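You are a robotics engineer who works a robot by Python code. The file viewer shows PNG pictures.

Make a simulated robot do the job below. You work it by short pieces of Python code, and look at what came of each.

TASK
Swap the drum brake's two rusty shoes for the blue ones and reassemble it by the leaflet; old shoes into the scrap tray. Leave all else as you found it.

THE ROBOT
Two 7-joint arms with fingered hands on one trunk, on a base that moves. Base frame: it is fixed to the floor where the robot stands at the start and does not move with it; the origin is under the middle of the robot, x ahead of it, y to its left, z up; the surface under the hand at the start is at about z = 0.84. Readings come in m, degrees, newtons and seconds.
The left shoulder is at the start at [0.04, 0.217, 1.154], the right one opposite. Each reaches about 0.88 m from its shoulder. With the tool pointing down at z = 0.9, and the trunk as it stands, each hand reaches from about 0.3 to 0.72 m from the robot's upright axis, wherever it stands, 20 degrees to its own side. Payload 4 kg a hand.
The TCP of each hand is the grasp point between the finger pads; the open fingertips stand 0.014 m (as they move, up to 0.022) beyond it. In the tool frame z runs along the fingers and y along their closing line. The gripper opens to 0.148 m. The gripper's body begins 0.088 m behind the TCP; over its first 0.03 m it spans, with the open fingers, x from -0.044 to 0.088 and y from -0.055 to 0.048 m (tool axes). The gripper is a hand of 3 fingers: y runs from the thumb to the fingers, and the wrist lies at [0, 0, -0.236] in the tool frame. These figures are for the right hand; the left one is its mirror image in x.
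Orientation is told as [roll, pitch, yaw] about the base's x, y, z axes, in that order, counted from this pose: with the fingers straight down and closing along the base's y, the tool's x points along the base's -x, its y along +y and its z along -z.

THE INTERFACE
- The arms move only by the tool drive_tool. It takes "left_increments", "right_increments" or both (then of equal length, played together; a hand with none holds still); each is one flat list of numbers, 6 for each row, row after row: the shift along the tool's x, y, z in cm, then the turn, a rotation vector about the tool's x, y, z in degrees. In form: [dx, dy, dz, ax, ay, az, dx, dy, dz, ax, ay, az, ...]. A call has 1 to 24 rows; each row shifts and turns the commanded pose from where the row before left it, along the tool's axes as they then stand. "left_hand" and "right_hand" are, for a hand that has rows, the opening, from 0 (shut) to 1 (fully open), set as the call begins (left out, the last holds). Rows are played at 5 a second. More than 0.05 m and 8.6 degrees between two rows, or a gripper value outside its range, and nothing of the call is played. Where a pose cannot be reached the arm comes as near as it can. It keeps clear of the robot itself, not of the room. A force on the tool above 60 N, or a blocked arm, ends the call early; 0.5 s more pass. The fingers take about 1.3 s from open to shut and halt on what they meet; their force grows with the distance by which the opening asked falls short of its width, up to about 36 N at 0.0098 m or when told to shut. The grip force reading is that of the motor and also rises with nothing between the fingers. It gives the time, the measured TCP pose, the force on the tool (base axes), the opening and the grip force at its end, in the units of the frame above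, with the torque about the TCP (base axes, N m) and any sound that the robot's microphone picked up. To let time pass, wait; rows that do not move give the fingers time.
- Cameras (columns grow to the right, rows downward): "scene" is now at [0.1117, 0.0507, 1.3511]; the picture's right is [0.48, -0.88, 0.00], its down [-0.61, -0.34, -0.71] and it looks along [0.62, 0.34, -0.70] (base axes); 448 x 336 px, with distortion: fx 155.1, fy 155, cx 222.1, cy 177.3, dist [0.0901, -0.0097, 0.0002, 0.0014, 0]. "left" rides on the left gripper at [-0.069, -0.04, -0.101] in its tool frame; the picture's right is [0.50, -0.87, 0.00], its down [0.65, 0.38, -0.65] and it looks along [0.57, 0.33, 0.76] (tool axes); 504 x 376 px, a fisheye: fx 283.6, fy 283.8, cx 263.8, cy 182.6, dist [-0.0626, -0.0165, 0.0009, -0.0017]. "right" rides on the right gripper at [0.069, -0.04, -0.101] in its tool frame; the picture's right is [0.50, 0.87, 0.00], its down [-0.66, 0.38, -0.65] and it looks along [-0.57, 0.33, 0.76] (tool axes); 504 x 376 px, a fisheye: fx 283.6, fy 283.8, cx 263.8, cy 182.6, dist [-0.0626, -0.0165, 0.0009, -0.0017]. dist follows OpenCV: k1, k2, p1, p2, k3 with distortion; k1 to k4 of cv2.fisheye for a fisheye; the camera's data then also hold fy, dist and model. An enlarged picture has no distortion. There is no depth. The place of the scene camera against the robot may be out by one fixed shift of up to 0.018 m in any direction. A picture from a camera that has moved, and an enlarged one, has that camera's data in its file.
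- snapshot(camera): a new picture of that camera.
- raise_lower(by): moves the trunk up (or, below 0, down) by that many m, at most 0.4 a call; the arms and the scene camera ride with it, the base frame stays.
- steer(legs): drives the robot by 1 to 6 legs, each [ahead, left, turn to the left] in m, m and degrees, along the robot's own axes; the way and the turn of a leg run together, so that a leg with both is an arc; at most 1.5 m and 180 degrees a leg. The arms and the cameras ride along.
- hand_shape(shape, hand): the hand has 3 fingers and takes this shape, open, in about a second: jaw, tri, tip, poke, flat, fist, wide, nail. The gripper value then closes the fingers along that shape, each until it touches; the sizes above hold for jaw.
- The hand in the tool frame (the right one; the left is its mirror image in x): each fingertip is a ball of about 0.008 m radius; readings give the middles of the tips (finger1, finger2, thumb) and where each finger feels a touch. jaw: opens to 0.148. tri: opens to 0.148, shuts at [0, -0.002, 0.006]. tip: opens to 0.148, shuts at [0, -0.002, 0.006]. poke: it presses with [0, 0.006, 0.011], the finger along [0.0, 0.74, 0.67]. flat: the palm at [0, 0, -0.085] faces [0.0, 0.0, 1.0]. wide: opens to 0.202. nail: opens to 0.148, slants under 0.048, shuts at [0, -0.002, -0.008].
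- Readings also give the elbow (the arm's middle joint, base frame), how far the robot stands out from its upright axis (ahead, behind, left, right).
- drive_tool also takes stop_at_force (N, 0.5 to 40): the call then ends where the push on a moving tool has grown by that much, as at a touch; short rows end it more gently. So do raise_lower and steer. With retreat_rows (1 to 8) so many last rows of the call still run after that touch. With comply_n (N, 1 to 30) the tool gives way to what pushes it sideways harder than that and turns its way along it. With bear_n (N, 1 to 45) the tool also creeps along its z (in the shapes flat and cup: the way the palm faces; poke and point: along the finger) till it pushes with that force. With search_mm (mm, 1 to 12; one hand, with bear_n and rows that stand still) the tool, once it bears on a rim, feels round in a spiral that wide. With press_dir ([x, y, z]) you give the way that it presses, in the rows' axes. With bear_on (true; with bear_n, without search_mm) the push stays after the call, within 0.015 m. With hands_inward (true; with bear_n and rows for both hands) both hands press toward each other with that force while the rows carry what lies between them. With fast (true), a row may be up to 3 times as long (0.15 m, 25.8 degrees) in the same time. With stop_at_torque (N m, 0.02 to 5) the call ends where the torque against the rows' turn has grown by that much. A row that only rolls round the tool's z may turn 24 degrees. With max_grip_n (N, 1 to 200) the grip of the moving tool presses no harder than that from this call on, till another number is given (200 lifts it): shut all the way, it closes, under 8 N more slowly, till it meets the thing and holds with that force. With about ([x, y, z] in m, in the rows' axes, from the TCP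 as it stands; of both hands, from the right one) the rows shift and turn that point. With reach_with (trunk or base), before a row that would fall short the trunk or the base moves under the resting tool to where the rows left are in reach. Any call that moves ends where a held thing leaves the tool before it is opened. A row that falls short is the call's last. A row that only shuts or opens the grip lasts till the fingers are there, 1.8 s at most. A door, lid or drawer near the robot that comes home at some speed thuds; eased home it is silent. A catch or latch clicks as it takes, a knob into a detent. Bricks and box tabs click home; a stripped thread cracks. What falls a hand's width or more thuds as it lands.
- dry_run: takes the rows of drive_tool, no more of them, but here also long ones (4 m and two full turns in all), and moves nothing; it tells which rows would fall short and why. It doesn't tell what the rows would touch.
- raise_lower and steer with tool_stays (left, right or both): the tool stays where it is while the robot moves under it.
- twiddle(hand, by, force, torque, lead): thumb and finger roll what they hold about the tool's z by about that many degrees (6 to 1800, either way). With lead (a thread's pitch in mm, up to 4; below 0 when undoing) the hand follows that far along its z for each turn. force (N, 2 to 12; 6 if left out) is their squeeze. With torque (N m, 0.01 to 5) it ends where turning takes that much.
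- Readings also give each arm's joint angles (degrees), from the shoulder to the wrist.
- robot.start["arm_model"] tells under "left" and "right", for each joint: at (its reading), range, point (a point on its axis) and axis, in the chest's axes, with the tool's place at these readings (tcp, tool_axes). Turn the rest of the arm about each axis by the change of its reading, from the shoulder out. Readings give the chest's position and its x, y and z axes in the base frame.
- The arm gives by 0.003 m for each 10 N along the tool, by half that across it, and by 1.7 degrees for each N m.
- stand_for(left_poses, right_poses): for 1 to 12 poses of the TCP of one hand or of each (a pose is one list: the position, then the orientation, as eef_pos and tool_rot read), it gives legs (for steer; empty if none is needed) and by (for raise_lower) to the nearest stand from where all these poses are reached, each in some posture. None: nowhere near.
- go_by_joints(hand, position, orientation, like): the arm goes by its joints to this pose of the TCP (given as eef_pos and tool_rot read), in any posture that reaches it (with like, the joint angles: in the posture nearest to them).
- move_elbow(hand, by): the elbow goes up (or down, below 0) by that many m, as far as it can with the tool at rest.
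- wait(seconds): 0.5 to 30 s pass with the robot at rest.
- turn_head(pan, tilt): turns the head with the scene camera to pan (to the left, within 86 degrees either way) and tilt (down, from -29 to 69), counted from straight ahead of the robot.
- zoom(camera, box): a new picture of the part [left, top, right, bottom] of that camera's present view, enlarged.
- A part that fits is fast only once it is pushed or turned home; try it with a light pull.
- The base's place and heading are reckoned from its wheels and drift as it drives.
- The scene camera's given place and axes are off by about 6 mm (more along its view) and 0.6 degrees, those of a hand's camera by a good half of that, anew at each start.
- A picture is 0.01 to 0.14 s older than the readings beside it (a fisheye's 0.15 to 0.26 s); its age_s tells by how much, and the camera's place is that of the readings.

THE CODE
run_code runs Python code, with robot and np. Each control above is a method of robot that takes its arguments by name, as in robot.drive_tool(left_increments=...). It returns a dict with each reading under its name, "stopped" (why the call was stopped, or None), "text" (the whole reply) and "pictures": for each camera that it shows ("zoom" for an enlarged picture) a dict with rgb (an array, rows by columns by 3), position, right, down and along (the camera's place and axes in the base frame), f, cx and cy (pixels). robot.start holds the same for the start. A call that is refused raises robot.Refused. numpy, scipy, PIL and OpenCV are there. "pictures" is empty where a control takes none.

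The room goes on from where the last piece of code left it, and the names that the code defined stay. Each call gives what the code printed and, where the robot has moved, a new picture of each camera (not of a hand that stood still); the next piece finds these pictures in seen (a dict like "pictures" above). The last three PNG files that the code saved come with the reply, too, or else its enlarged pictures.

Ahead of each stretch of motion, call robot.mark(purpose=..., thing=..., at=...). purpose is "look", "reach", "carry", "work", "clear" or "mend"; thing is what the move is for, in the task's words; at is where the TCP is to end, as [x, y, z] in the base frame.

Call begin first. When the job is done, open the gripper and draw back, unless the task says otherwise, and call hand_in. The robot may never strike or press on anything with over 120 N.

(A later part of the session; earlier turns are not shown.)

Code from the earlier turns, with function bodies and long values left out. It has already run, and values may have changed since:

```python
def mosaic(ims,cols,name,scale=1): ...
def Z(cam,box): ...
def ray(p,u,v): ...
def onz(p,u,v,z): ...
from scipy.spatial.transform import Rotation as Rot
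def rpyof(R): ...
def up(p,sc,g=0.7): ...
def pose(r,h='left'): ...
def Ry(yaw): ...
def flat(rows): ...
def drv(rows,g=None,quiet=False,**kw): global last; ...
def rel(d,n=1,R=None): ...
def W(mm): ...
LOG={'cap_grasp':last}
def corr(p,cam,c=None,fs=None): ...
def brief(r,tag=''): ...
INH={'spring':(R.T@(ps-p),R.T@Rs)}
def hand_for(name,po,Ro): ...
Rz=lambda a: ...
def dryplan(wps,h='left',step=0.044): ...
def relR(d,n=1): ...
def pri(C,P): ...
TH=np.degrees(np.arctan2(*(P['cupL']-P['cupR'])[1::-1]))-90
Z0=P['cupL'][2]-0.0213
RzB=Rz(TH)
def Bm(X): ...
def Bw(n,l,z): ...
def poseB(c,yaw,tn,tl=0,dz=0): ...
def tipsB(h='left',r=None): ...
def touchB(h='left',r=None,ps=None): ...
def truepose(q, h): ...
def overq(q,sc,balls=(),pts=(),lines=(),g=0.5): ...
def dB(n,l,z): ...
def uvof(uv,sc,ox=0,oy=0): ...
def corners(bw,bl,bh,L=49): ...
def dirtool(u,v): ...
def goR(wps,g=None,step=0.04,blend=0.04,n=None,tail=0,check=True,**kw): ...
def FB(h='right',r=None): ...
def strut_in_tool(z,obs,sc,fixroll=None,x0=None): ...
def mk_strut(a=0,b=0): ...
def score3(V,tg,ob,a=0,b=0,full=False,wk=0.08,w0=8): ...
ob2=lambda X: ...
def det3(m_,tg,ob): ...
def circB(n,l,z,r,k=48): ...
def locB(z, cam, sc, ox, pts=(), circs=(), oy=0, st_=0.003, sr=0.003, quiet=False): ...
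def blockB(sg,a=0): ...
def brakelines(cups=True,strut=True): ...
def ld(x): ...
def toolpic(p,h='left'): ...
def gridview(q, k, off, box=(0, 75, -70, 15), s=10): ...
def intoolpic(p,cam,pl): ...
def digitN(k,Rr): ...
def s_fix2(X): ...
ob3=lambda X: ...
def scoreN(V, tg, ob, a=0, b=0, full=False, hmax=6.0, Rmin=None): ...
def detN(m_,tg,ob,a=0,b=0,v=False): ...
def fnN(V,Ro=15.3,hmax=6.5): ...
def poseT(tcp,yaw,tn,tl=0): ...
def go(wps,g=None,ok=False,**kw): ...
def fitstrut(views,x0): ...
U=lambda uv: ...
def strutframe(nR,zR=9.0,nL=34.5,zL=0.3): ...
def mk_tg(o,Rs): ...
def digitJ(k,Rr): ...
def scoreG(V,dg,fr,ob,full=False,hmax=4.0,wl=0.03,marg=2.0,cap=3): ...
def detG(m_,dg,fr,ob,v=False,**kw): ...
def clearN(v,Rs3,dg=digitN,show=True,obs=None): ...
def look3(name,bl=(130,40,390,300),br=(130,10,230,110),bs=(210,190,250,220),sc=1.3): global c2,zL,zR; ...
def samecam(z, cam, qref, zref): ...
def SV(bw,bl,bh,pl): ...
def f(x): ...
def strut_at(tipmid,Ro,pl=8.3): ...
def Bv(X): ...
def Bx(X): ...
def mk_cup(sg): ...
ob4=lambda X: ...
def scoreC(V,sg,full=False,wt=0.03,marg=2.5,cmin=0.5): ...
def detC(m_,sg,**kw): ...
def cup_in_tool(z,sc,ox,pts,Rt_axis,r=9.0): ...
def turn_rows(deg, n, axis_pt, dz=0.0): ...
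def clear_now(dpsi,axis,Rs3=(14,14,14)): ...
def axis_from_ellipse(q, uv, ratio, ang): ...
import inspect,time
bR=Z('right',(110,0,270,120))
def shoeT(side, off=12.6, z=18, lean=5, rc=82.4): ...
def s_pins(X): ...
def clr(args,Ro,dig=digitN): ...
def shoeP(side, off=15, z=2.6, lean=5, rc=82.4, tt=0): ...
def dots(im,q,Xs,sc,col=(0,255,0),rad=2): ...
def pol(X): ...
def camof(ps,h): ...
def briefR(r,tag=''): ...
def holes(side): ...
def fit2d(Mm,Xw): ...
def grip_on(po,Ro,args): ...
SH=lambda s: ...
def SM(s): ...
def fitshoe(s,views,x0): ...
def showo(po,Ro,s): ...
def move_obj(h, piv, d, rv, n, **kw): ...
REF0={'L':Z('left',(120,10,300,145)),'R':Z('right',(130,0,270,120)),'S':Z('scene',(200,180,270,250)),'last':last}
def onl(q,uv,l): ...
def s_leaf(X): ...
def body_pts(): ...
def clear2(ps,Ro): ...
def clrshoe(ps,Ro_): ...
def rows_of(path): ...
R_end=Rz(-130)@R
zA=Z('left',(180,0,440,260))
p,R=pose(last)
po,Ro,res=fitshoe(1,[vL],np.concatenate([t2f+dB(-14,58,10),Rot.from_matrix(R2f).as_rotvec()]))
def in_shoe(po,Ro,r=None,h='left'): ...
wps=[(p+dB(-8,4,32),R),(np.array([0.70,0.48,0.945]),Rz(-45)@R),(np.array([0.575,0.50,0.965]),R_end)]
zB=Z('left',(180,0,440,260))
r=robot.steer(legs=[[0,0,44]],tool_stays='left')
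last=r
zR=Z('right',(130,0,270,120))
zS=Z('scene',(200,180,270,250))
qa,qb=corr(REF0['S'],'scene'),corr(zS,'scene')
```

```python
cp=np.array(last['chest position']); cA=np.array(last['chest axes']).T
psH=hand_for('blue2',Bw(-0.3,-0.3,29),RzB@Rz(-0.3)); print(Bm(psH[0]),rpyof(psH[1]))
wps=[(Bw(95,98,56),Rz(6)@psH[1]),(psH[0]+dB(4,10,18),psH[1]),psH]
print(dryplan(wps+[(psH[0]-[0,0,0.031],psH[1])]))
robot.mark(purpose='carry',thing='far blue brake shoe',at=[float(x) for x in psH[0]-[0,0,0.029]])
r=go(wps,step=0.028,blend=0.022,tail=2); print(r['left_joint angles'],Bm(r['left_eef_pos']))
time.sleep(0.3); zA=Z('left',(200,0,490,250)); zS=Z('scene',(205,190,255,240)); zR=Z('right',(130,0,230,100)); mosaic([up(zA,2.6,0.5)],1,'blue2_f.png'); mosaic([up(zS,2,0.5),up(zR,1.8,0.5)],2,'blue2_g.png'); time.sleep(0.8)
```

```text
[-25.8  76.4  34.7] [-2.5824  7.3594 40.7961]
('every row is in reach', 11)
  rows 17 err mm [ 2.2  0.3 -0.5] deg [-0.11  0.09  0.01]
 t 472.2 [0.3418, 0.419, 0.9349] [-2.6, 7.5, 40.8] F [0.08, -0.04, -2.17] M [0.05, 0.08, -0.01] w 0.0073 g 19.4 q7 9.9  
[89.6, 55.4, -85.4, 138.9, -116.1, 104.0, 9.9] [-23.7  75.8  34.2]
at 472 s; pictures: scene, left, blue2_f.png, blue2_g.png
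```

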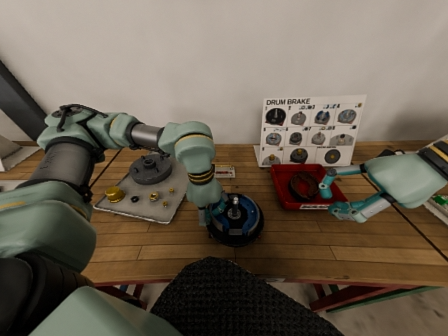

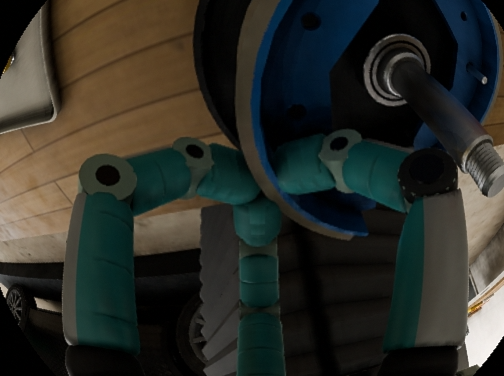

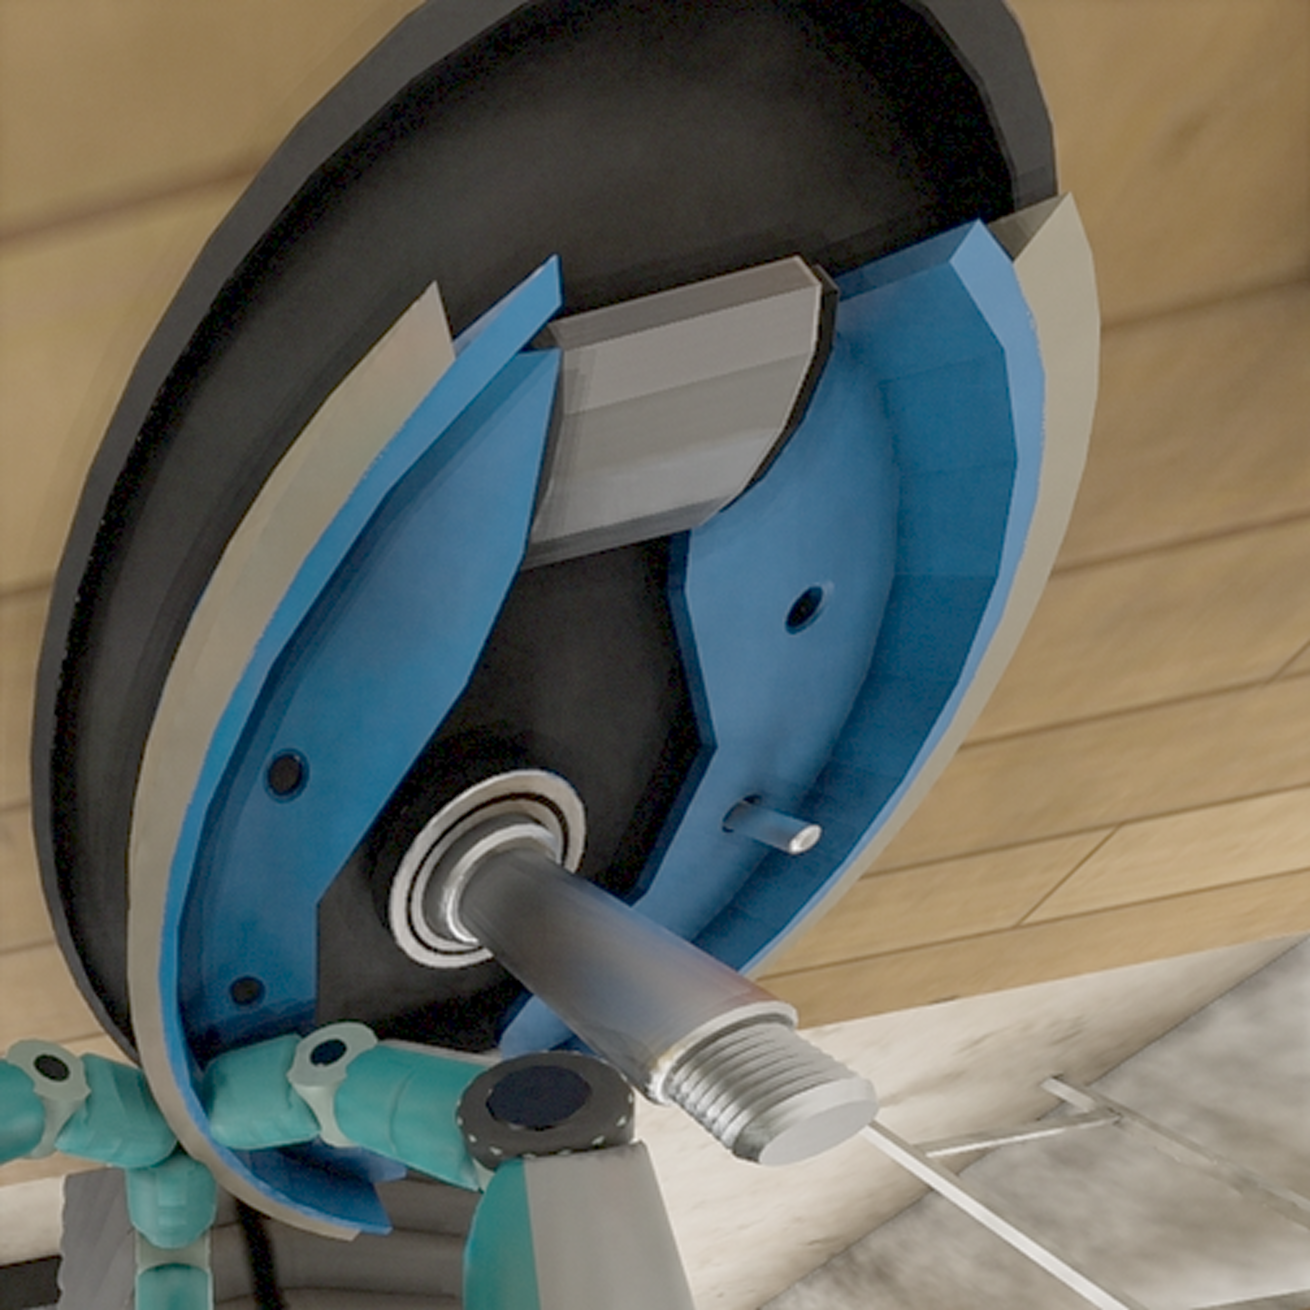

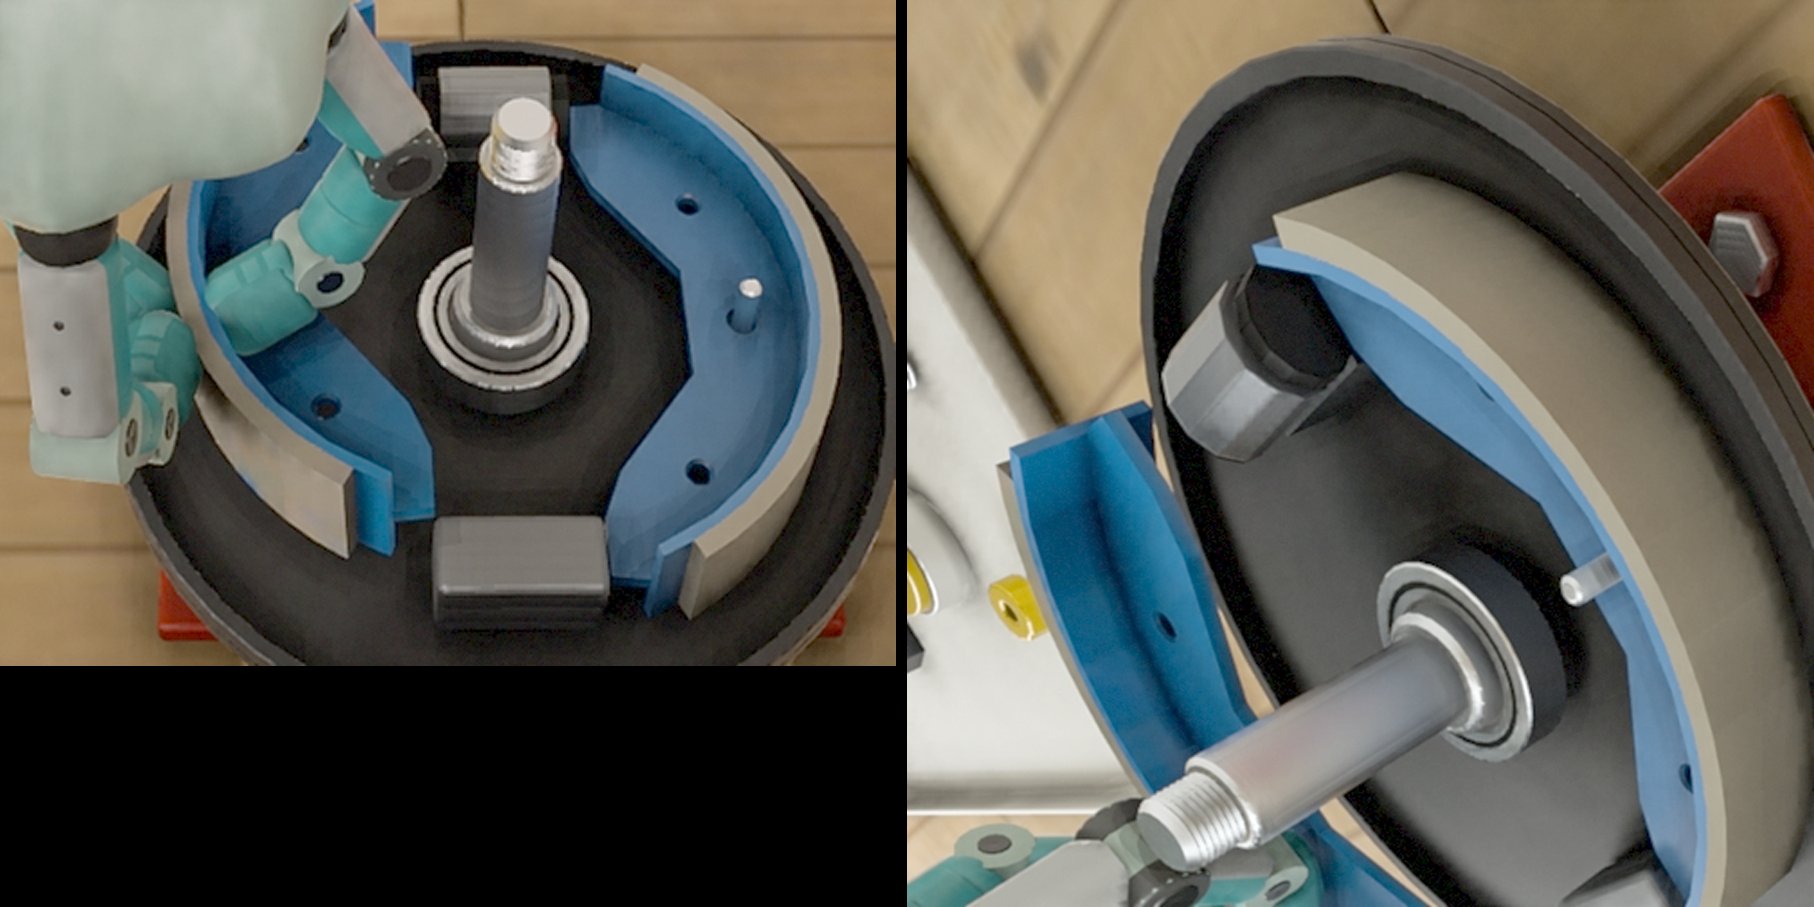

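```python
qA=locB(zA,'left',2.6,0,pts=[((0,-58,19),(806,838)),((0,0,84.3),(818,1132))],circs=[((0,0,8.1,20.7),[(530,770),(586,825),(445,969),(389,905),(420,832),(475,785),(405,950),(570,785)])])
print('true',Bm(truepose(qA,'left')[0]),'read',Bm(last['left_eef_pos']))
dL=dict(strut=(287,775),pin=(246,993),v1=(318,904),v2=(469,678),web=(561,350),rim=(562,305),rimo=(556,255),lin=(437,281),lini=(455,343),rimb=(391,1226),rimob=(389,1235),linb=(350,1240),webb=(403,1177))
x0=np.concatenate([Bw(0,0,29),Rot.from_matrix(RzB).as_rotvec()])
po,Ro,res=fitshoe(1,[(qA,2.6,0,1,dL)],x0); print(res); showo(po,Ro,1)
qS=locB(zS,'scene',2,0,pts=[((0,-58,19),(751,288)),((0,0,84.3),(524,119))],circs=[((0,0,8.1,20.7),[(417,320),(591,320),(505,390),(445,368),(565,368),(445,270),(565,270)])])
for uv in [(436,518),(605,518),(433,590),(609,590)]: print('anchor',Bm(onz(qS,*uvof(uv,2),Z0+0.0083)))
for uv in [(421,80),(568,80),(439,70),(549,70)]: print('boot/body',Bm(onz(qS,*uvof(uv,2),Z0+0.020)))
vS=(qS,2,0,2,dict(spring=(325,407),webb=(435,508),v3b=(432,450),rimb=(391,474),web=(411,44)))
qRr=locB(zR,'right',1.8,907,pts=[((0,-58,19),(1573,590)),((0,0,84.3),(1163,835))],circs=[((0,0,8.1,20.7),[(1420,561),(1378,605),(1495,762),(1533,705),(1500,610),(1460,745)])])
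vRr=(qRr,1.8,907,1,dict(strut=(1165,626),rim=(1020,458),rimo=(1010,447),lin=(996,464),web=(1105,422)))
po,Ro,res=fitshoe(1,[(qA,2.6,0,1,dL),vS,vRr],x0); print(res); showo(po,Ro,1)
# right blue shoe as it sits
p1_,R1_,res=fitshoe(-1,[(qA,2.6,0,1,dict(strut=(807,608),pin=(745,817),v1=(716,746),v2=(686,590),rim=(950,260),rimo=(979,219),lin=(1069,192))),(qS,2,0,2,dict(strut=(687,205),spring=(699,472),v1=(680,272),v1b=(692,372),web=(571,108)))],x0); print(res); showo(p1_,R1_,-1)
```

```text
cam shift (brake mm) [-0.9  0.8  0.6] rot [0.15 0.05 0.12] res [-0.   0.5 -0.9  0.5  0.7  0.7 -0.3 -0.3 -0.3 -0.   0.9  1.2]
true [-24.8  75.5  34. ] read [-23.7  75.8  34.2]
[1.7 1.1 0.7 2.2 1.2 0.6 1.8 0.2 3.3 1.1 1.  0.5 0.3]
  pin [-0.1 56.9 30.7] far [59.8 19.1 29. ] near [-60.1  19.4  34.2] rot(n,l,z) [-1.43  2.47 -0.1 ]
   cam shift (brake mm) [-1.   0.1  0.3] rot [ 0.11 -0.03  0.02] res [-0.4 -0.   0.1  1.2 -1.  -0.3  0.7 -0.1  1.8  3.5  1. ]
anchor [-52.3  18.7   8.3]
anchor [-52.7 -19.1   8.3]
anchor [-69.1  20.1   8.3]
anchor [-69.4 -18.3   8.3]
boot/body [62.8 18.2 20. ]
boot/body [ 62.4 -19.9  20. ]
boot/body [66.  13.4 20. ]
boot/body [ 65.8 -15.2  20. ]
   cam shift (brake mm) [ 0.6  0.  -1.6] rot [ 0.12  0.06 -0.17] res [ 0.3 -1.   0.9  1.2  1.4 -0.5 -1.1  0.6 -3.2  0.4]
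[1.6 2.5 2.7 4.2 1.8 1.8 3.8 2.5 3.2 4.7 3.9 4.  3.  1.8 6.3 1.8 1.7 2.3 1.1 1.4 2.  0.8 5.9]
  pin [-0.4 58.  32.8] far [59.6 20.4 31.6] near [-60.3  20.4  36.8] rot(n,l,z) [-2.08  2.46  0.03]
[1.6 1.6 3.2 2.4 1.3 2.7 2.7 1.9 0.5 0.8 3.5 4.3]
  pin [ -0.6 -57.8   5.1] far [ 60.  -21.3   2.7] near [-59.9 -19.2   4.1] rot(n,l,z) [-2.62  0.68 -0.96]
at 472 s; pictures: none, as the robot has not moved
```

```python
rows=np.vstack([move_obj('left',Bw(-0.2,57.4,31.6),(0.5,0.7,-6.5),(1.7,-2.5,-0.85),3),np.zeros((2,6))])
d=robot.dry_run(left_increments=flat(rows))['text'].split('\n')[0]; assert 'every row' in d,d
r=drv(rows,quiet=True,stop_at_force=3); brief(r); print(Bm(r['left_eef_pos']),r['left_joint angles'])
time.sleep(0.3); zA=Z('left',(200,0,490,250)); zS=Z('scene',(205,190,255,240)); zH=Z('left',(276,91,316,131)); mosaic([up(zA,2.6,0.5)],1,'blue2_h.png'); mosaic([up(zS,2,0.5),up(zH,1.5,0.35)],2,'blue2_i.png'); time.sleep(0.8)
```

```text
t 473.3 [0.3402, 0.4206, 0.9276] [-1.8, 4.5, 40.0] F [-0.19, -0.2, -1.97] M [0.02, 0.05, -0.01] w 0.0073 g 19.8 q7 10.8  
[-24.6  77.9  26.9] [90.1, 53.8, -87.3, 139.9, -119.4, 105.6, 10.8]
at 473 s; pictures: scene, left, blue2_h.png, blue2_i.png
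```

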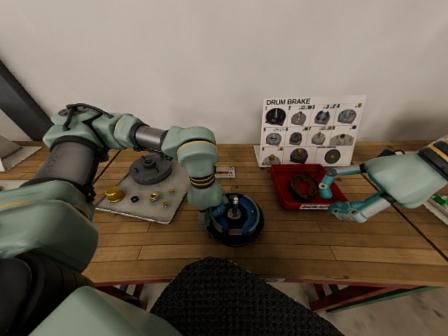

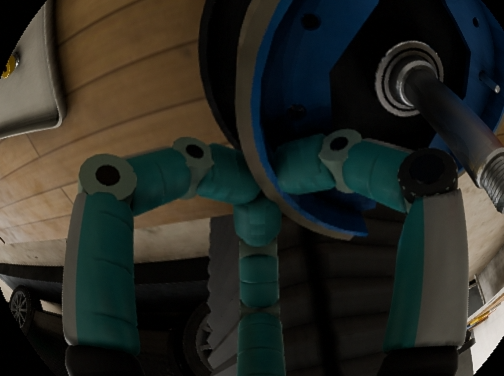

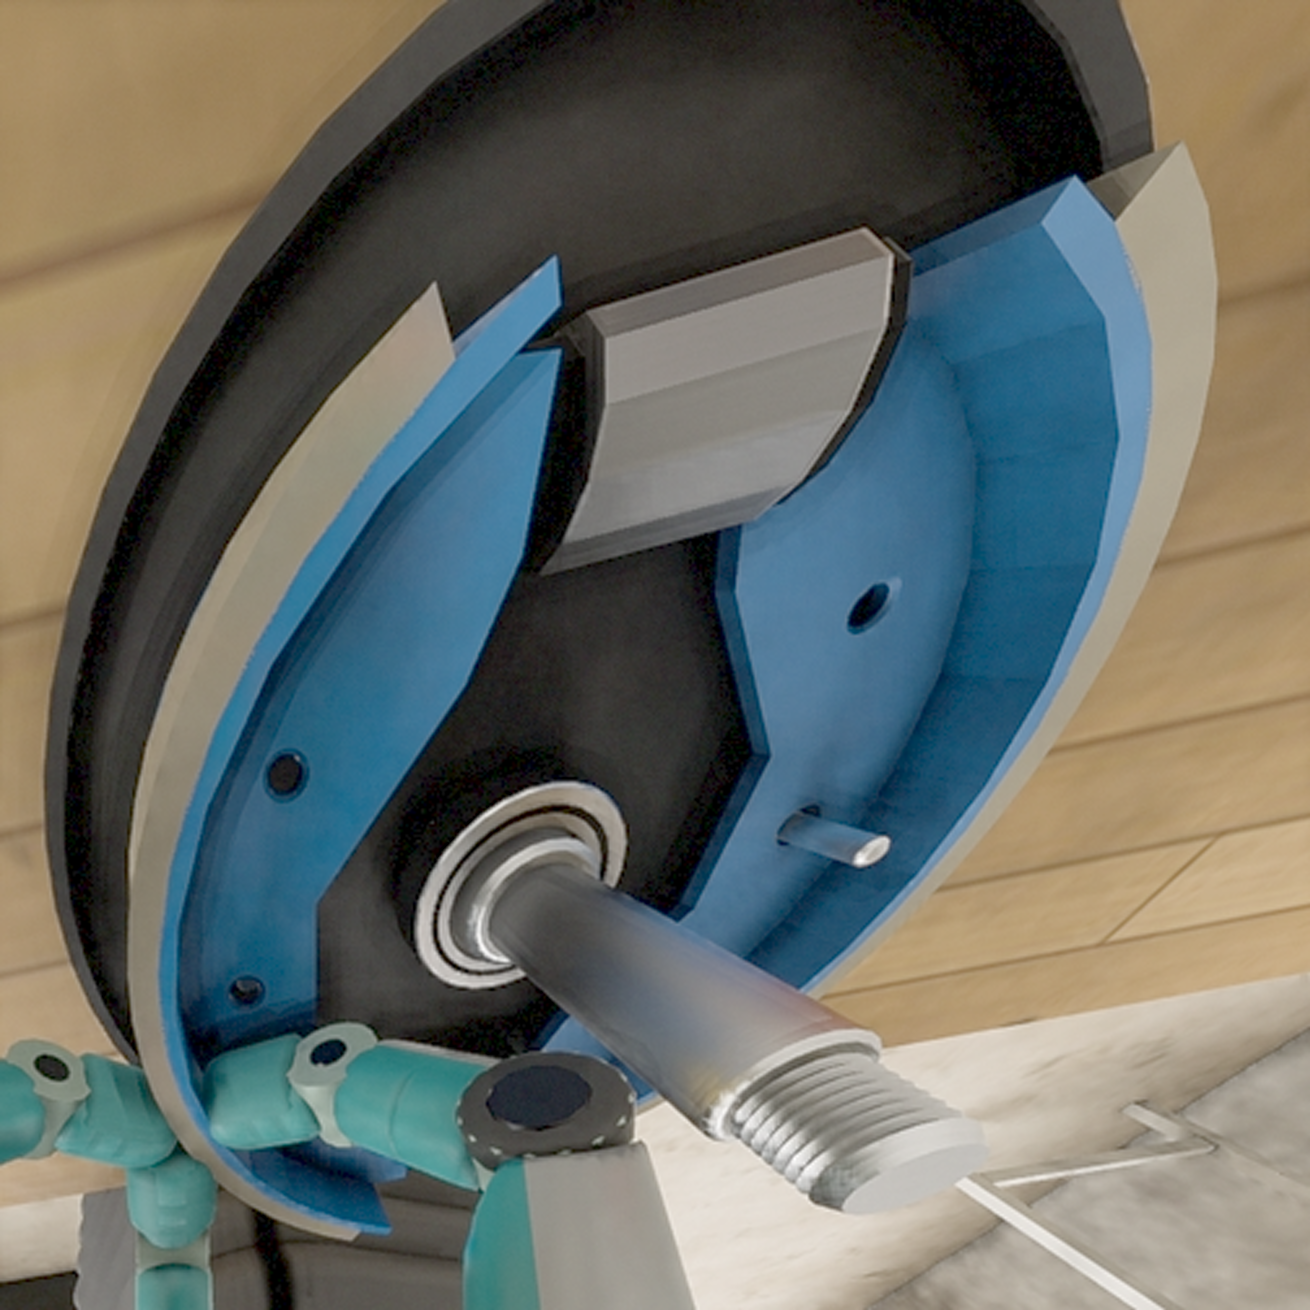

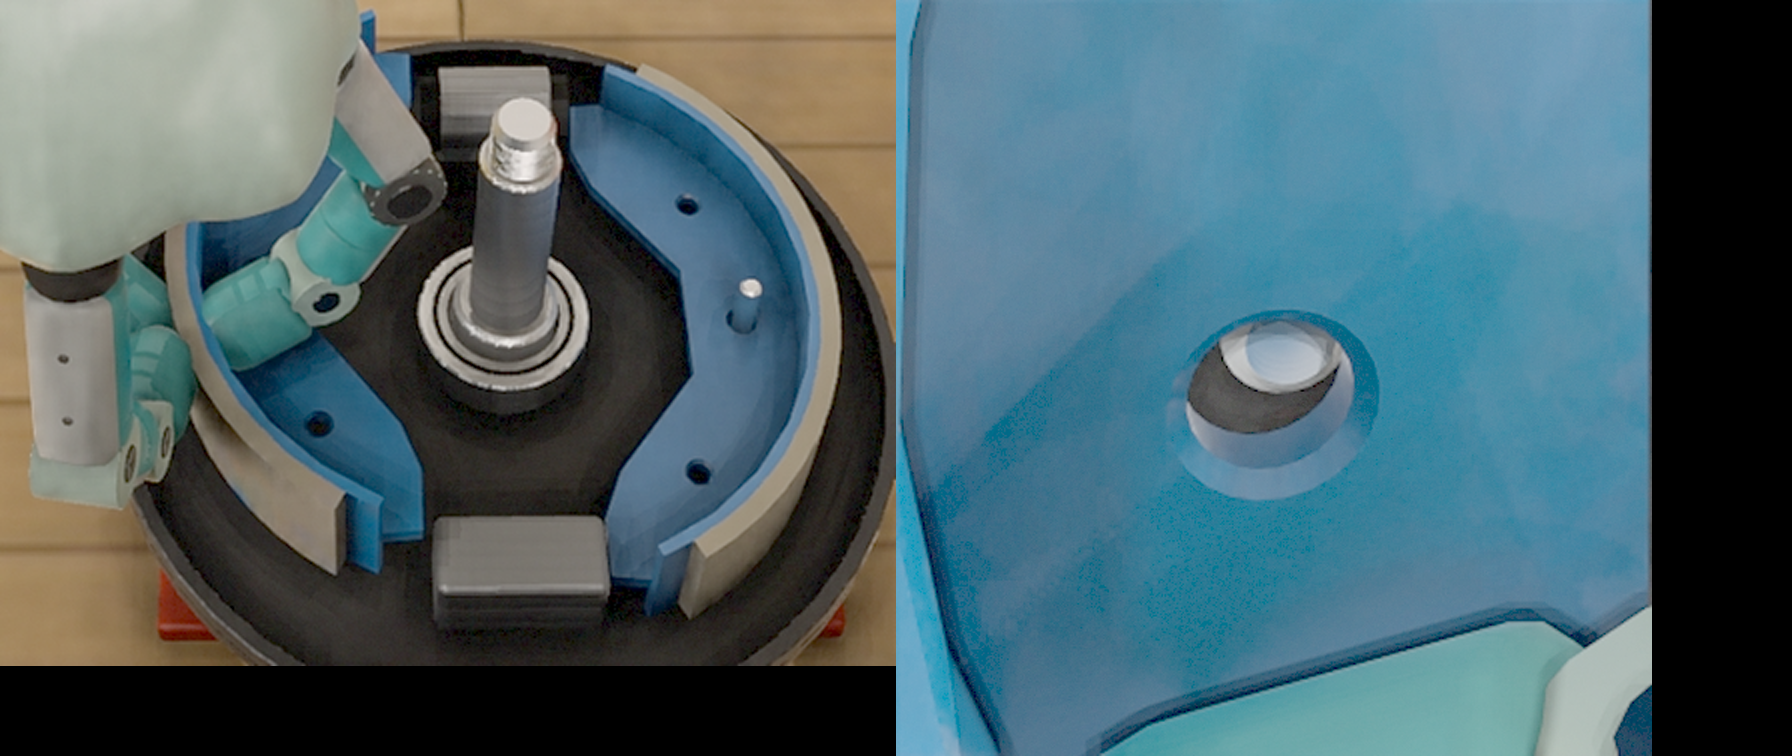

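```python
qA=locB(zA,'left',2.6,0,pts=[((0,-58,19),(874,851)),((0,0,84.3),(917,1178))],circs=[((0,0,8.1,20.7),[(570,781),(629,838),(475,989),(415,920),(450,845),(510,795),(432,968),(612,797)])])
print('true',Bm(truepose(qA,'left')[0]),'read',Bm(last['left_eef_pos']))
po,Ro,res=fitshoe(1,[(qA,2.6,0,1,dL)],x0); showo(po,Ro,1)
qH=samecam(zH,'left',qA,zA)
print('pin top',Bm(onz(qH,*uvof((1283,354),1.5,896),Z0+0.019)))
for z_ in (23,24,25,26): print(z_,Bm(onz(qH,*uvof((1273,405),1.5,896),Z0+z_/1000)))
```

```text
cam shift (brake mm) [ 0.5  0.8 -0.9] rot [0.12 0.07 0.08] res [ 0.3  0.2 -0.7  0.1  0.7  0.4 -0.2 -0.3 -0.2 -0.3  1.4  1.1]
true [-24.1  77.5  26.5] read [-24.6  77.9  26.9]
  pin [ 0.5 58.7 23.6] far [59.9 20.2 23.2] near [-60.1  22.   23.4] rot(n,l,z) [ 0.4   0.09 -0.85]
pin top [-0.9 58.1 19. ]
23 [-0.5 59.1 23. ]
24 [ 0.1 59.2 24. ]
25 [ 0.7 59.3 25. ]
26 [ 1.3 59.4 26. ]
at 473 s; pictures: none, as the robot has not moved
```

```python
rows=np.vstack([move_obj('left',Bw(0.1,59.2,24),(-0.9,-1.0,-0.8),(0,0,0),2),rel([0,0,-0.006],4),rel([0,0,-0.0165],7)])
r=drv(rows,quiet=True,stop_at_force=3.5); brief(r); print(Bm(r['left_eef_pos']),r['stopped'])
time.sleep(0.3); zA=Z('left',(200,0,440,240)); zS=Z('scene',(205,190,255,240)); mosaic([up(zA,1.8,0.5),up(zS,2,0.5)],2,'blue2_j.png'); time.sleep(0.8)
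```

```text
t 476.9 [0.3401, 0.4187, 0.9057] [-1.8, 4.5, 40.0] F [0.8, 0.3, -1.7] M [0.03, 0.05, -0.02] w 0.0075 g 20.2 q7 11.9 STOP stopped in row 13 (left hand): the force on the tool changed by as muc 
[-25.4  76.1   5. ] stopped in row 13 (left hand): the force on the tool changed by as much as was asked; the commanded pose now lies on the row's line, as far along as the tool got
at 477 s; pictures: scene, left, blue2_j.png
```

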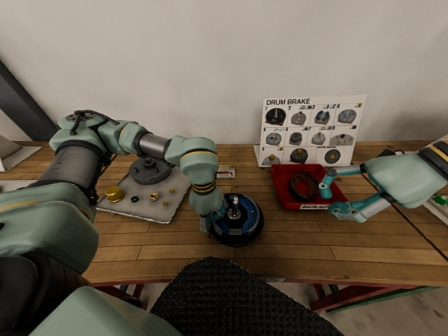

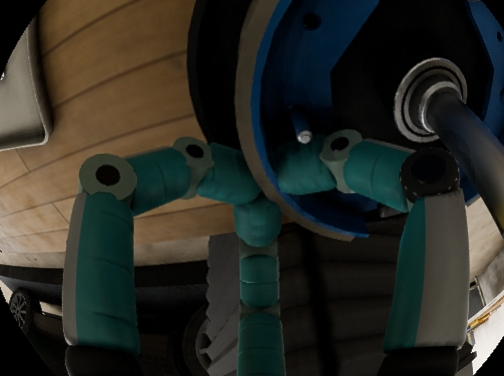

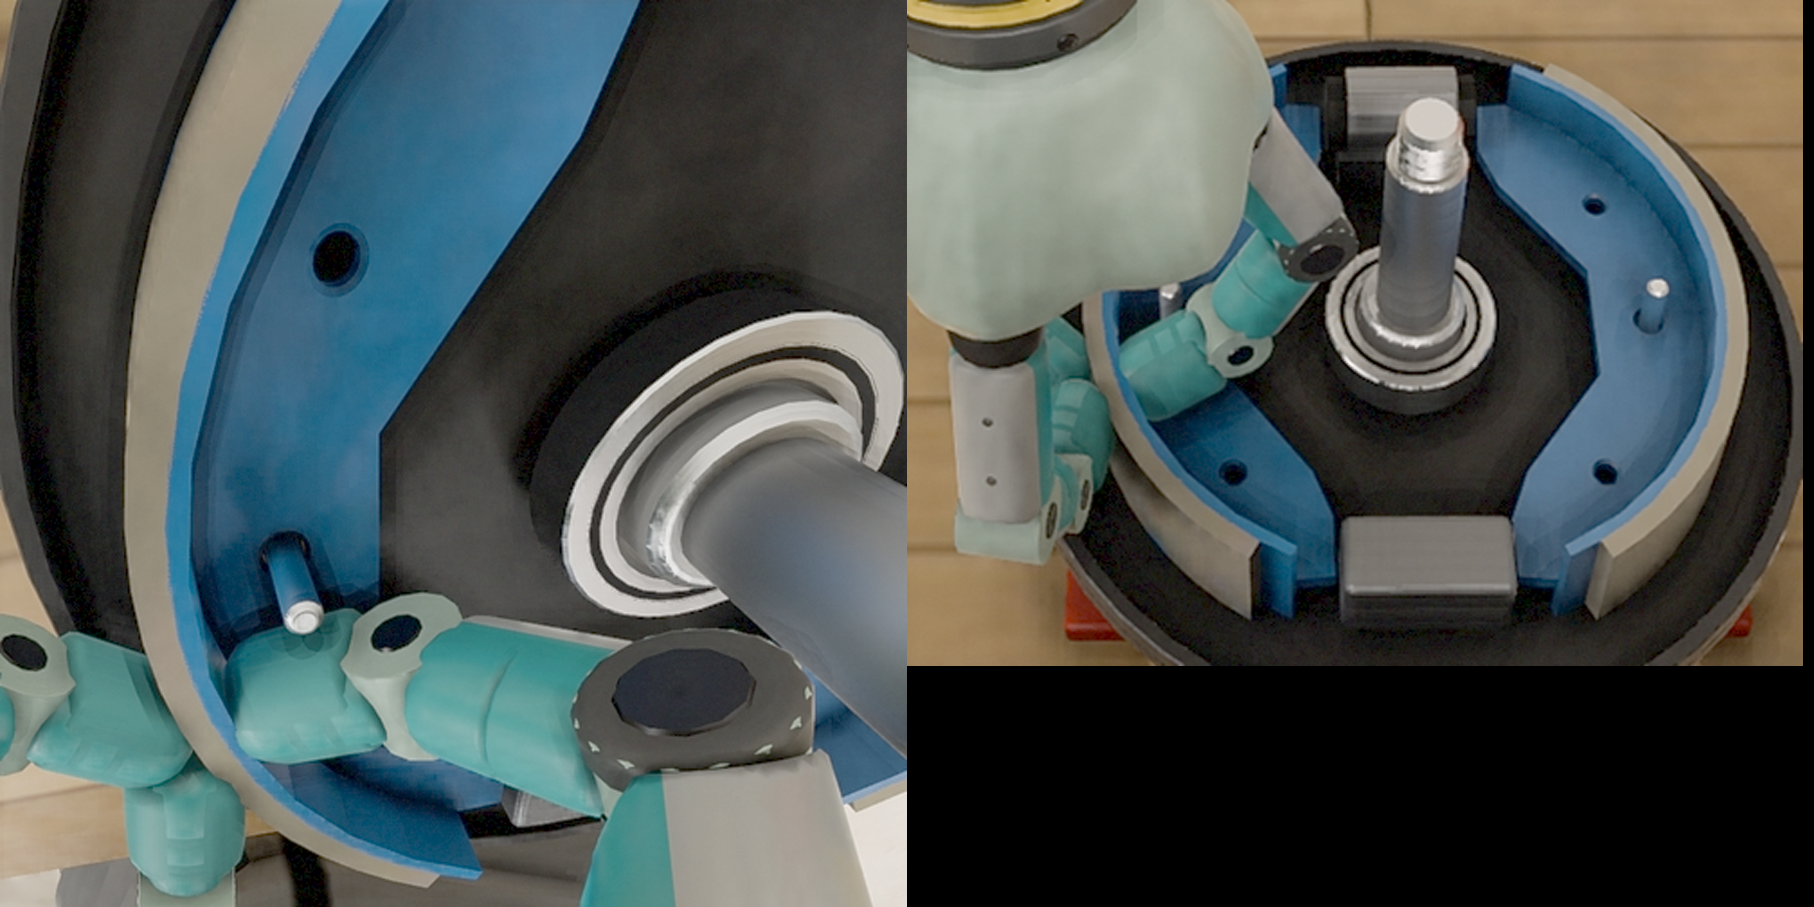

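```python
r=drv(np.vstack([rel([0,0,-0.002],2),np.zeros((2,6))]),quiet=True); brief(r); LOG['blue2_place']=r
robot.mark(purpose='clear',thing='left blue brake shoe',at=[float(x) for x in Bw(-28,82,35)])
r=drv(np.vstack([rel(dB(-0.3,0.8,1.8),1),np.zeros((2,6))]),W(18),quiet=True); brief(r); print(tipsB(),r.get('left_touch'))
for side in (1,-1):
    for Ro_ in (14.7,18.):
        out_=[]
        for yaw in (np.arange(16,108,4) if side==1 else np.arange(-44,48,4)):
            c=clr(((0,58*side,18.),yaw,0,0),Ro_); out_.append((int(yaw),min(x[0] for x in c)))
        print(side,Ro_,[o for o in out_ if o[1]<8])
```

```text
t 477.7 [0.3399, 0.42, 0.9058] [-2.1, 4.5, 40.0] F [1.42, -0.58, 1.67] M [0.03, 0.02, 0.0] w 0.0079 g 20.0 q7 12.0  
 t 478.9 [0.3395, 0.4206, 0.9054] [-1.9, 4.5, 40.0] F [-0.18, -0.42, 0.12] M [-0.02, -0.01, 0.0] w 0.019 g 0.0 q7 11.9  
[[-14.6  91.   12.6]
 [-40.5  82.   13.8]
 [-19.6  61.7  14.1]] None
1 14.7 [(16, -4.0), (20, -0.1), (24, 3.8), (28, 7.6), (92, 7.6), (96, 3.8), (100, -0.1), (104, -4.0)]
1 18.0 [(16, -3.9), (20, 0.1), (24, 4.1), (96, 4.1), (100, 0.1), (104, -3.9)]
-1 14.7 [(-44, -4.0), (-40, -0.1), (-36, 3.8), (-32, 7.6), (32, 7.6), (36, 3.8), (40, -0.1), (44, -4.0)]
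-1 18.0 [(-44, -3.9), (-40, 0.1), (-36, 4.1), (36, 4.1), (40, 0.1), (44, -3.9)]
at 479 s; pictures: scene, left
```

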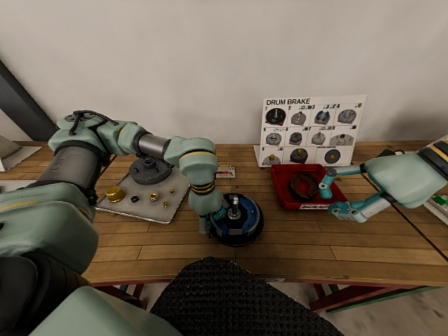

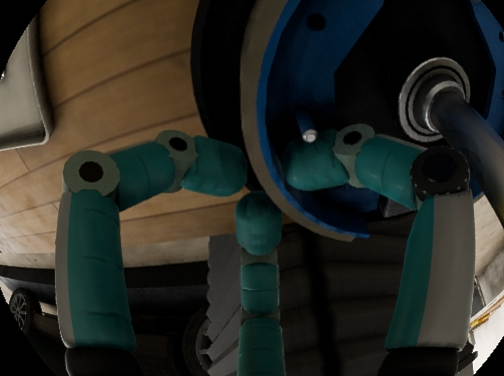

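```python
p,R=pose(last); RcL=Ry(95+TH); pc=np.array([0.4383,0.6385,0.872])
robot.mark(purpose='reach',thing='left hold-down cup',at=[0.4383,0.6385,0.858])
wps=[(p+dB(0.2,-0.6,12),R),(p+dB(0,2,27),R),(Bw(-5,150,50),Rz(25)@R),(pc+[-0.008,-0.02,0.04],RcL),(pc,RcL)]
r=go(wps,W(22),step=0.028,blend=0.012,tail=2); print(r['left_joint angles'])
time.sleep(0.3); zA=Z('left',(190,70,340,220)); zS=Z('scene',(205,190,265,240)); mosaic([up(zA,1.8,0.6),up(zS,2,0.5)],2,'cupL2_a.png'); time.sleep(0.8)
```

```text
rows 21 err mm [0.4 0.1 0.8] deg [0.09 0.04 0.01]
 t 483.3 [0.4387, 0.6386, 0.8728] [0.0, -0.1, 115.9] F [0.06, -0.12, 0.24] M [0.01, 0.0, 0.0] w 0.0221 g 0.0 q7 38.0  
[79.5, 77.5, -85.9, 113.5, -126.8, 102.9, 38.0]
at 483 s; pictures: scene, left, cupL2_a.png
```

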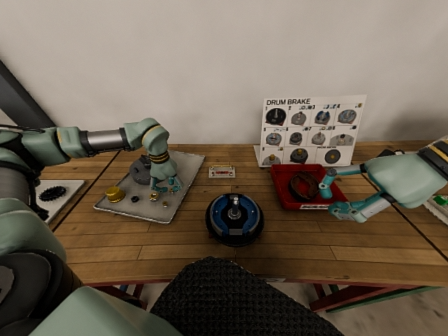

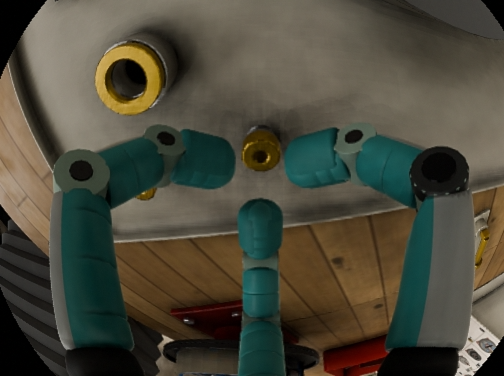

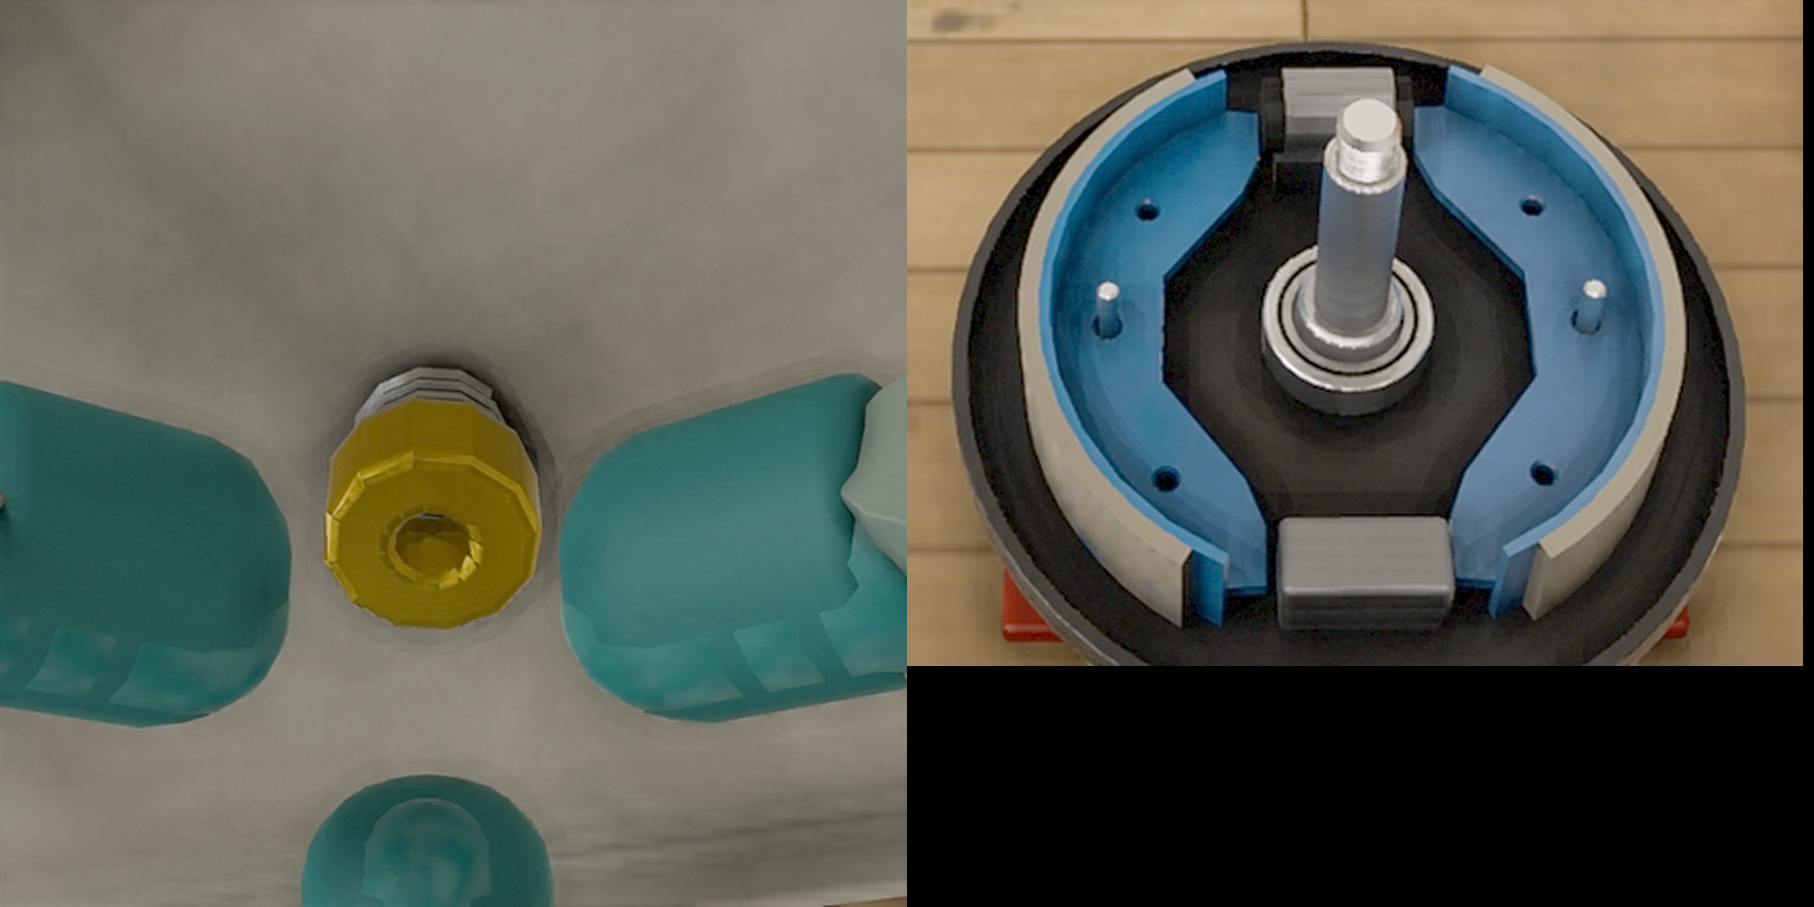

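```python
q=corr(zA,'left'); 
for z_ in (0.8596,0.8606,0.8616): print(z_,onz(q,*uvof((433,541),1.8),z_))
o1,d1=ray(q,*uvof((325,535),1.8)); o2,d2=ray(q,*uvof((543,537),1.8)); o,d=ray(q,*uvof((433,541),1.8)); D_=0.0092/np.tan(np.arccos(d1@d2)/2); print('by size',o+d*D_)
zR=Z('right',(110,0,270,120)); mosaic([up(bR,1.9,0.55),up(zR,1.9,0.55)],2,'cmp_a.png'); time.sleep(0.8)
```

```text
0.8596 [0.4381 0.6377 0.8596]
0.8606 [0.4382 0.6384 0.8606]
0.8616 [0.4382 0.6391 0.8616]
by size [0.438  0.6359 0.8571]
at 483 s; pictures: cmp_a.png
```

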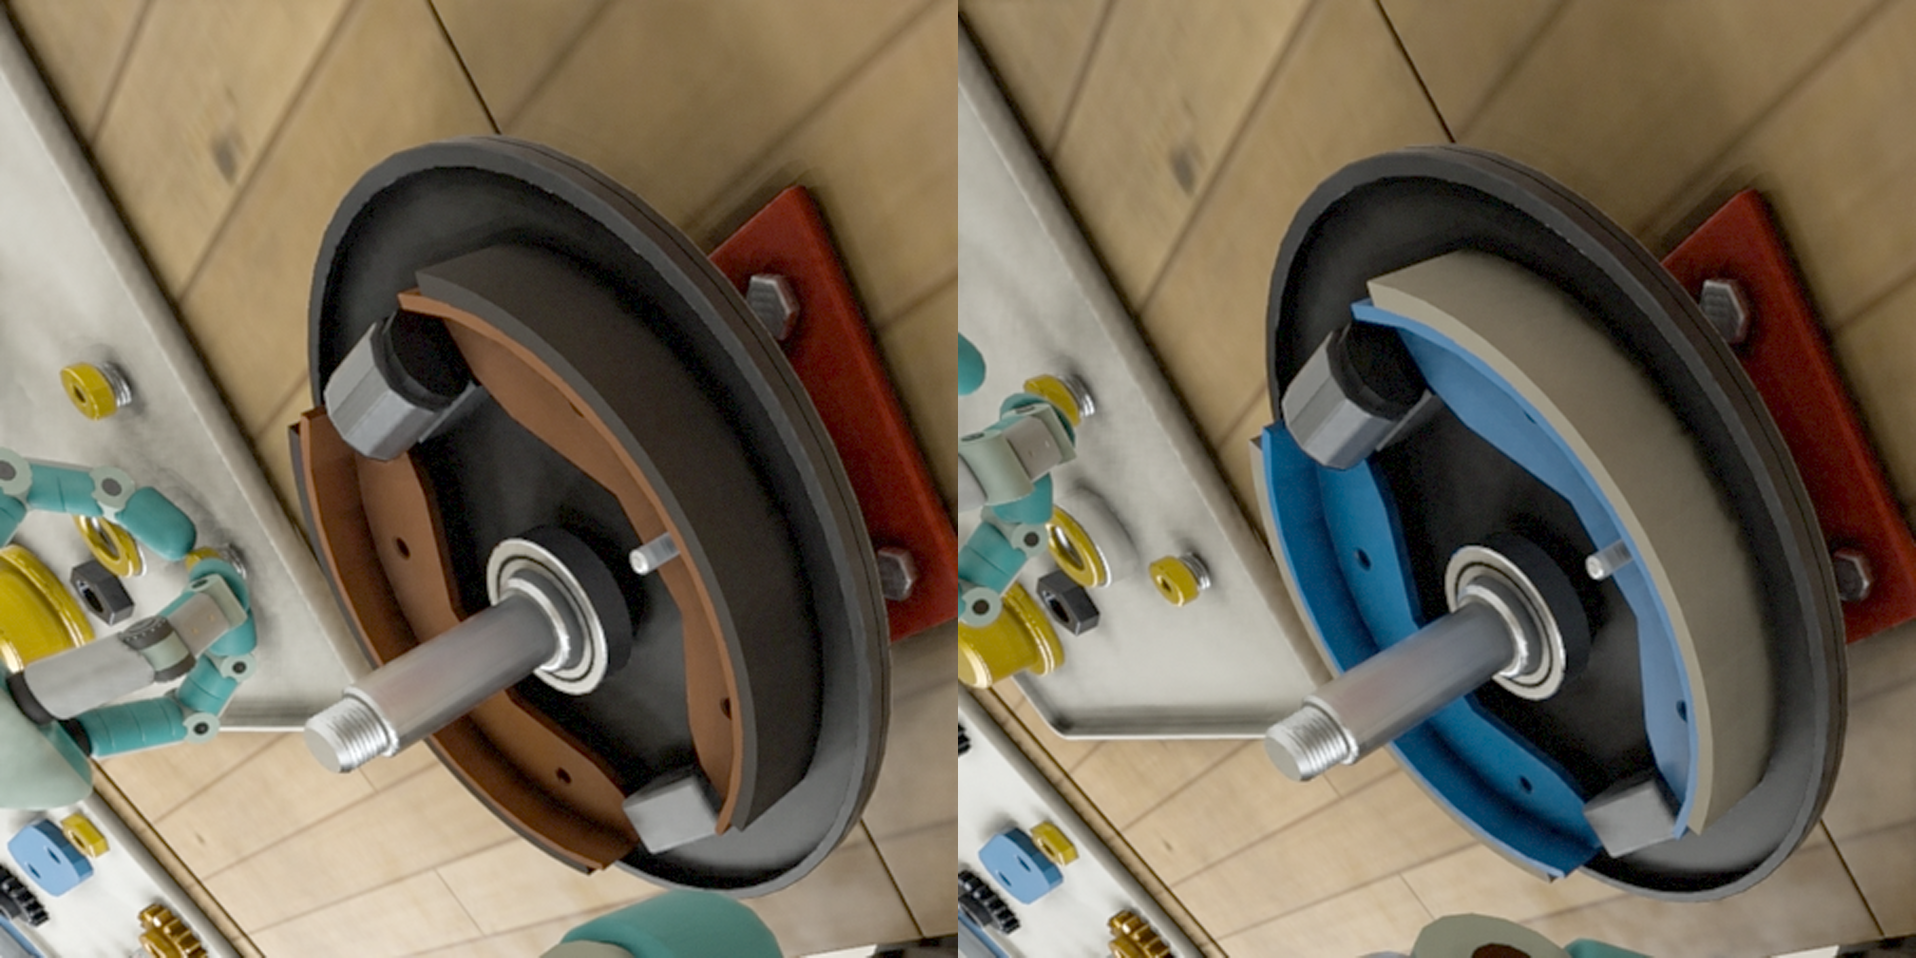

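```python
r=go([(np.array([0.4381,0.638,0.8568]),RcL)],n=4,tail=1,stop_at_force=2.5)
r=drv(np.zeros((3,6)),0.0,quiet=True,max_grip_n=10); brief(r); print(r['left_fingertips'],r.get('left_touch')); LOG['cupL2_grasp']=r
time.sleep(0.3); zA=Z('left',(210,120,310,220)); zR=Z('right',(105,40,145,80)); mosaic([up(zA,1.6,0.6),up(zR,1.6,0.6)],2,'cupL2_b.png'); time.sleep(0.8)
```

```text
rows 5 err mm [-0.9  0.  -1.3] deg [0.09 0.04 0.01]
 t 485.0 [0.4372, 0.638, 0.8555] [0.0, -0.1, 115.9] F [0.4, 0.1, 0.0] M [0.0, -0.03, 0.01] w 0.0221 g 0.0 q7 39.5  
 t 486.4 [0.4372, 0.6368, 0.8574] [0.0, -0.1, 115.9] F [0.05, 0.12, 0.46] M [0.02, -0.04, -0.01] w 0.0131 g 7.3 q7 39.5  
[[-0.0128, 0.0074, -0.0085], [0.012, 0.006, -0.008], [-0.0001, -0.0145, -0.0085]] [[-0.0081, 0.0039, -0.0041], [0.0067, 0.0034, -0.0043], [-0.0015, -0.0089, -0.0028]]
at 486 s; pictures: scene, left, cupL2_b.png
```

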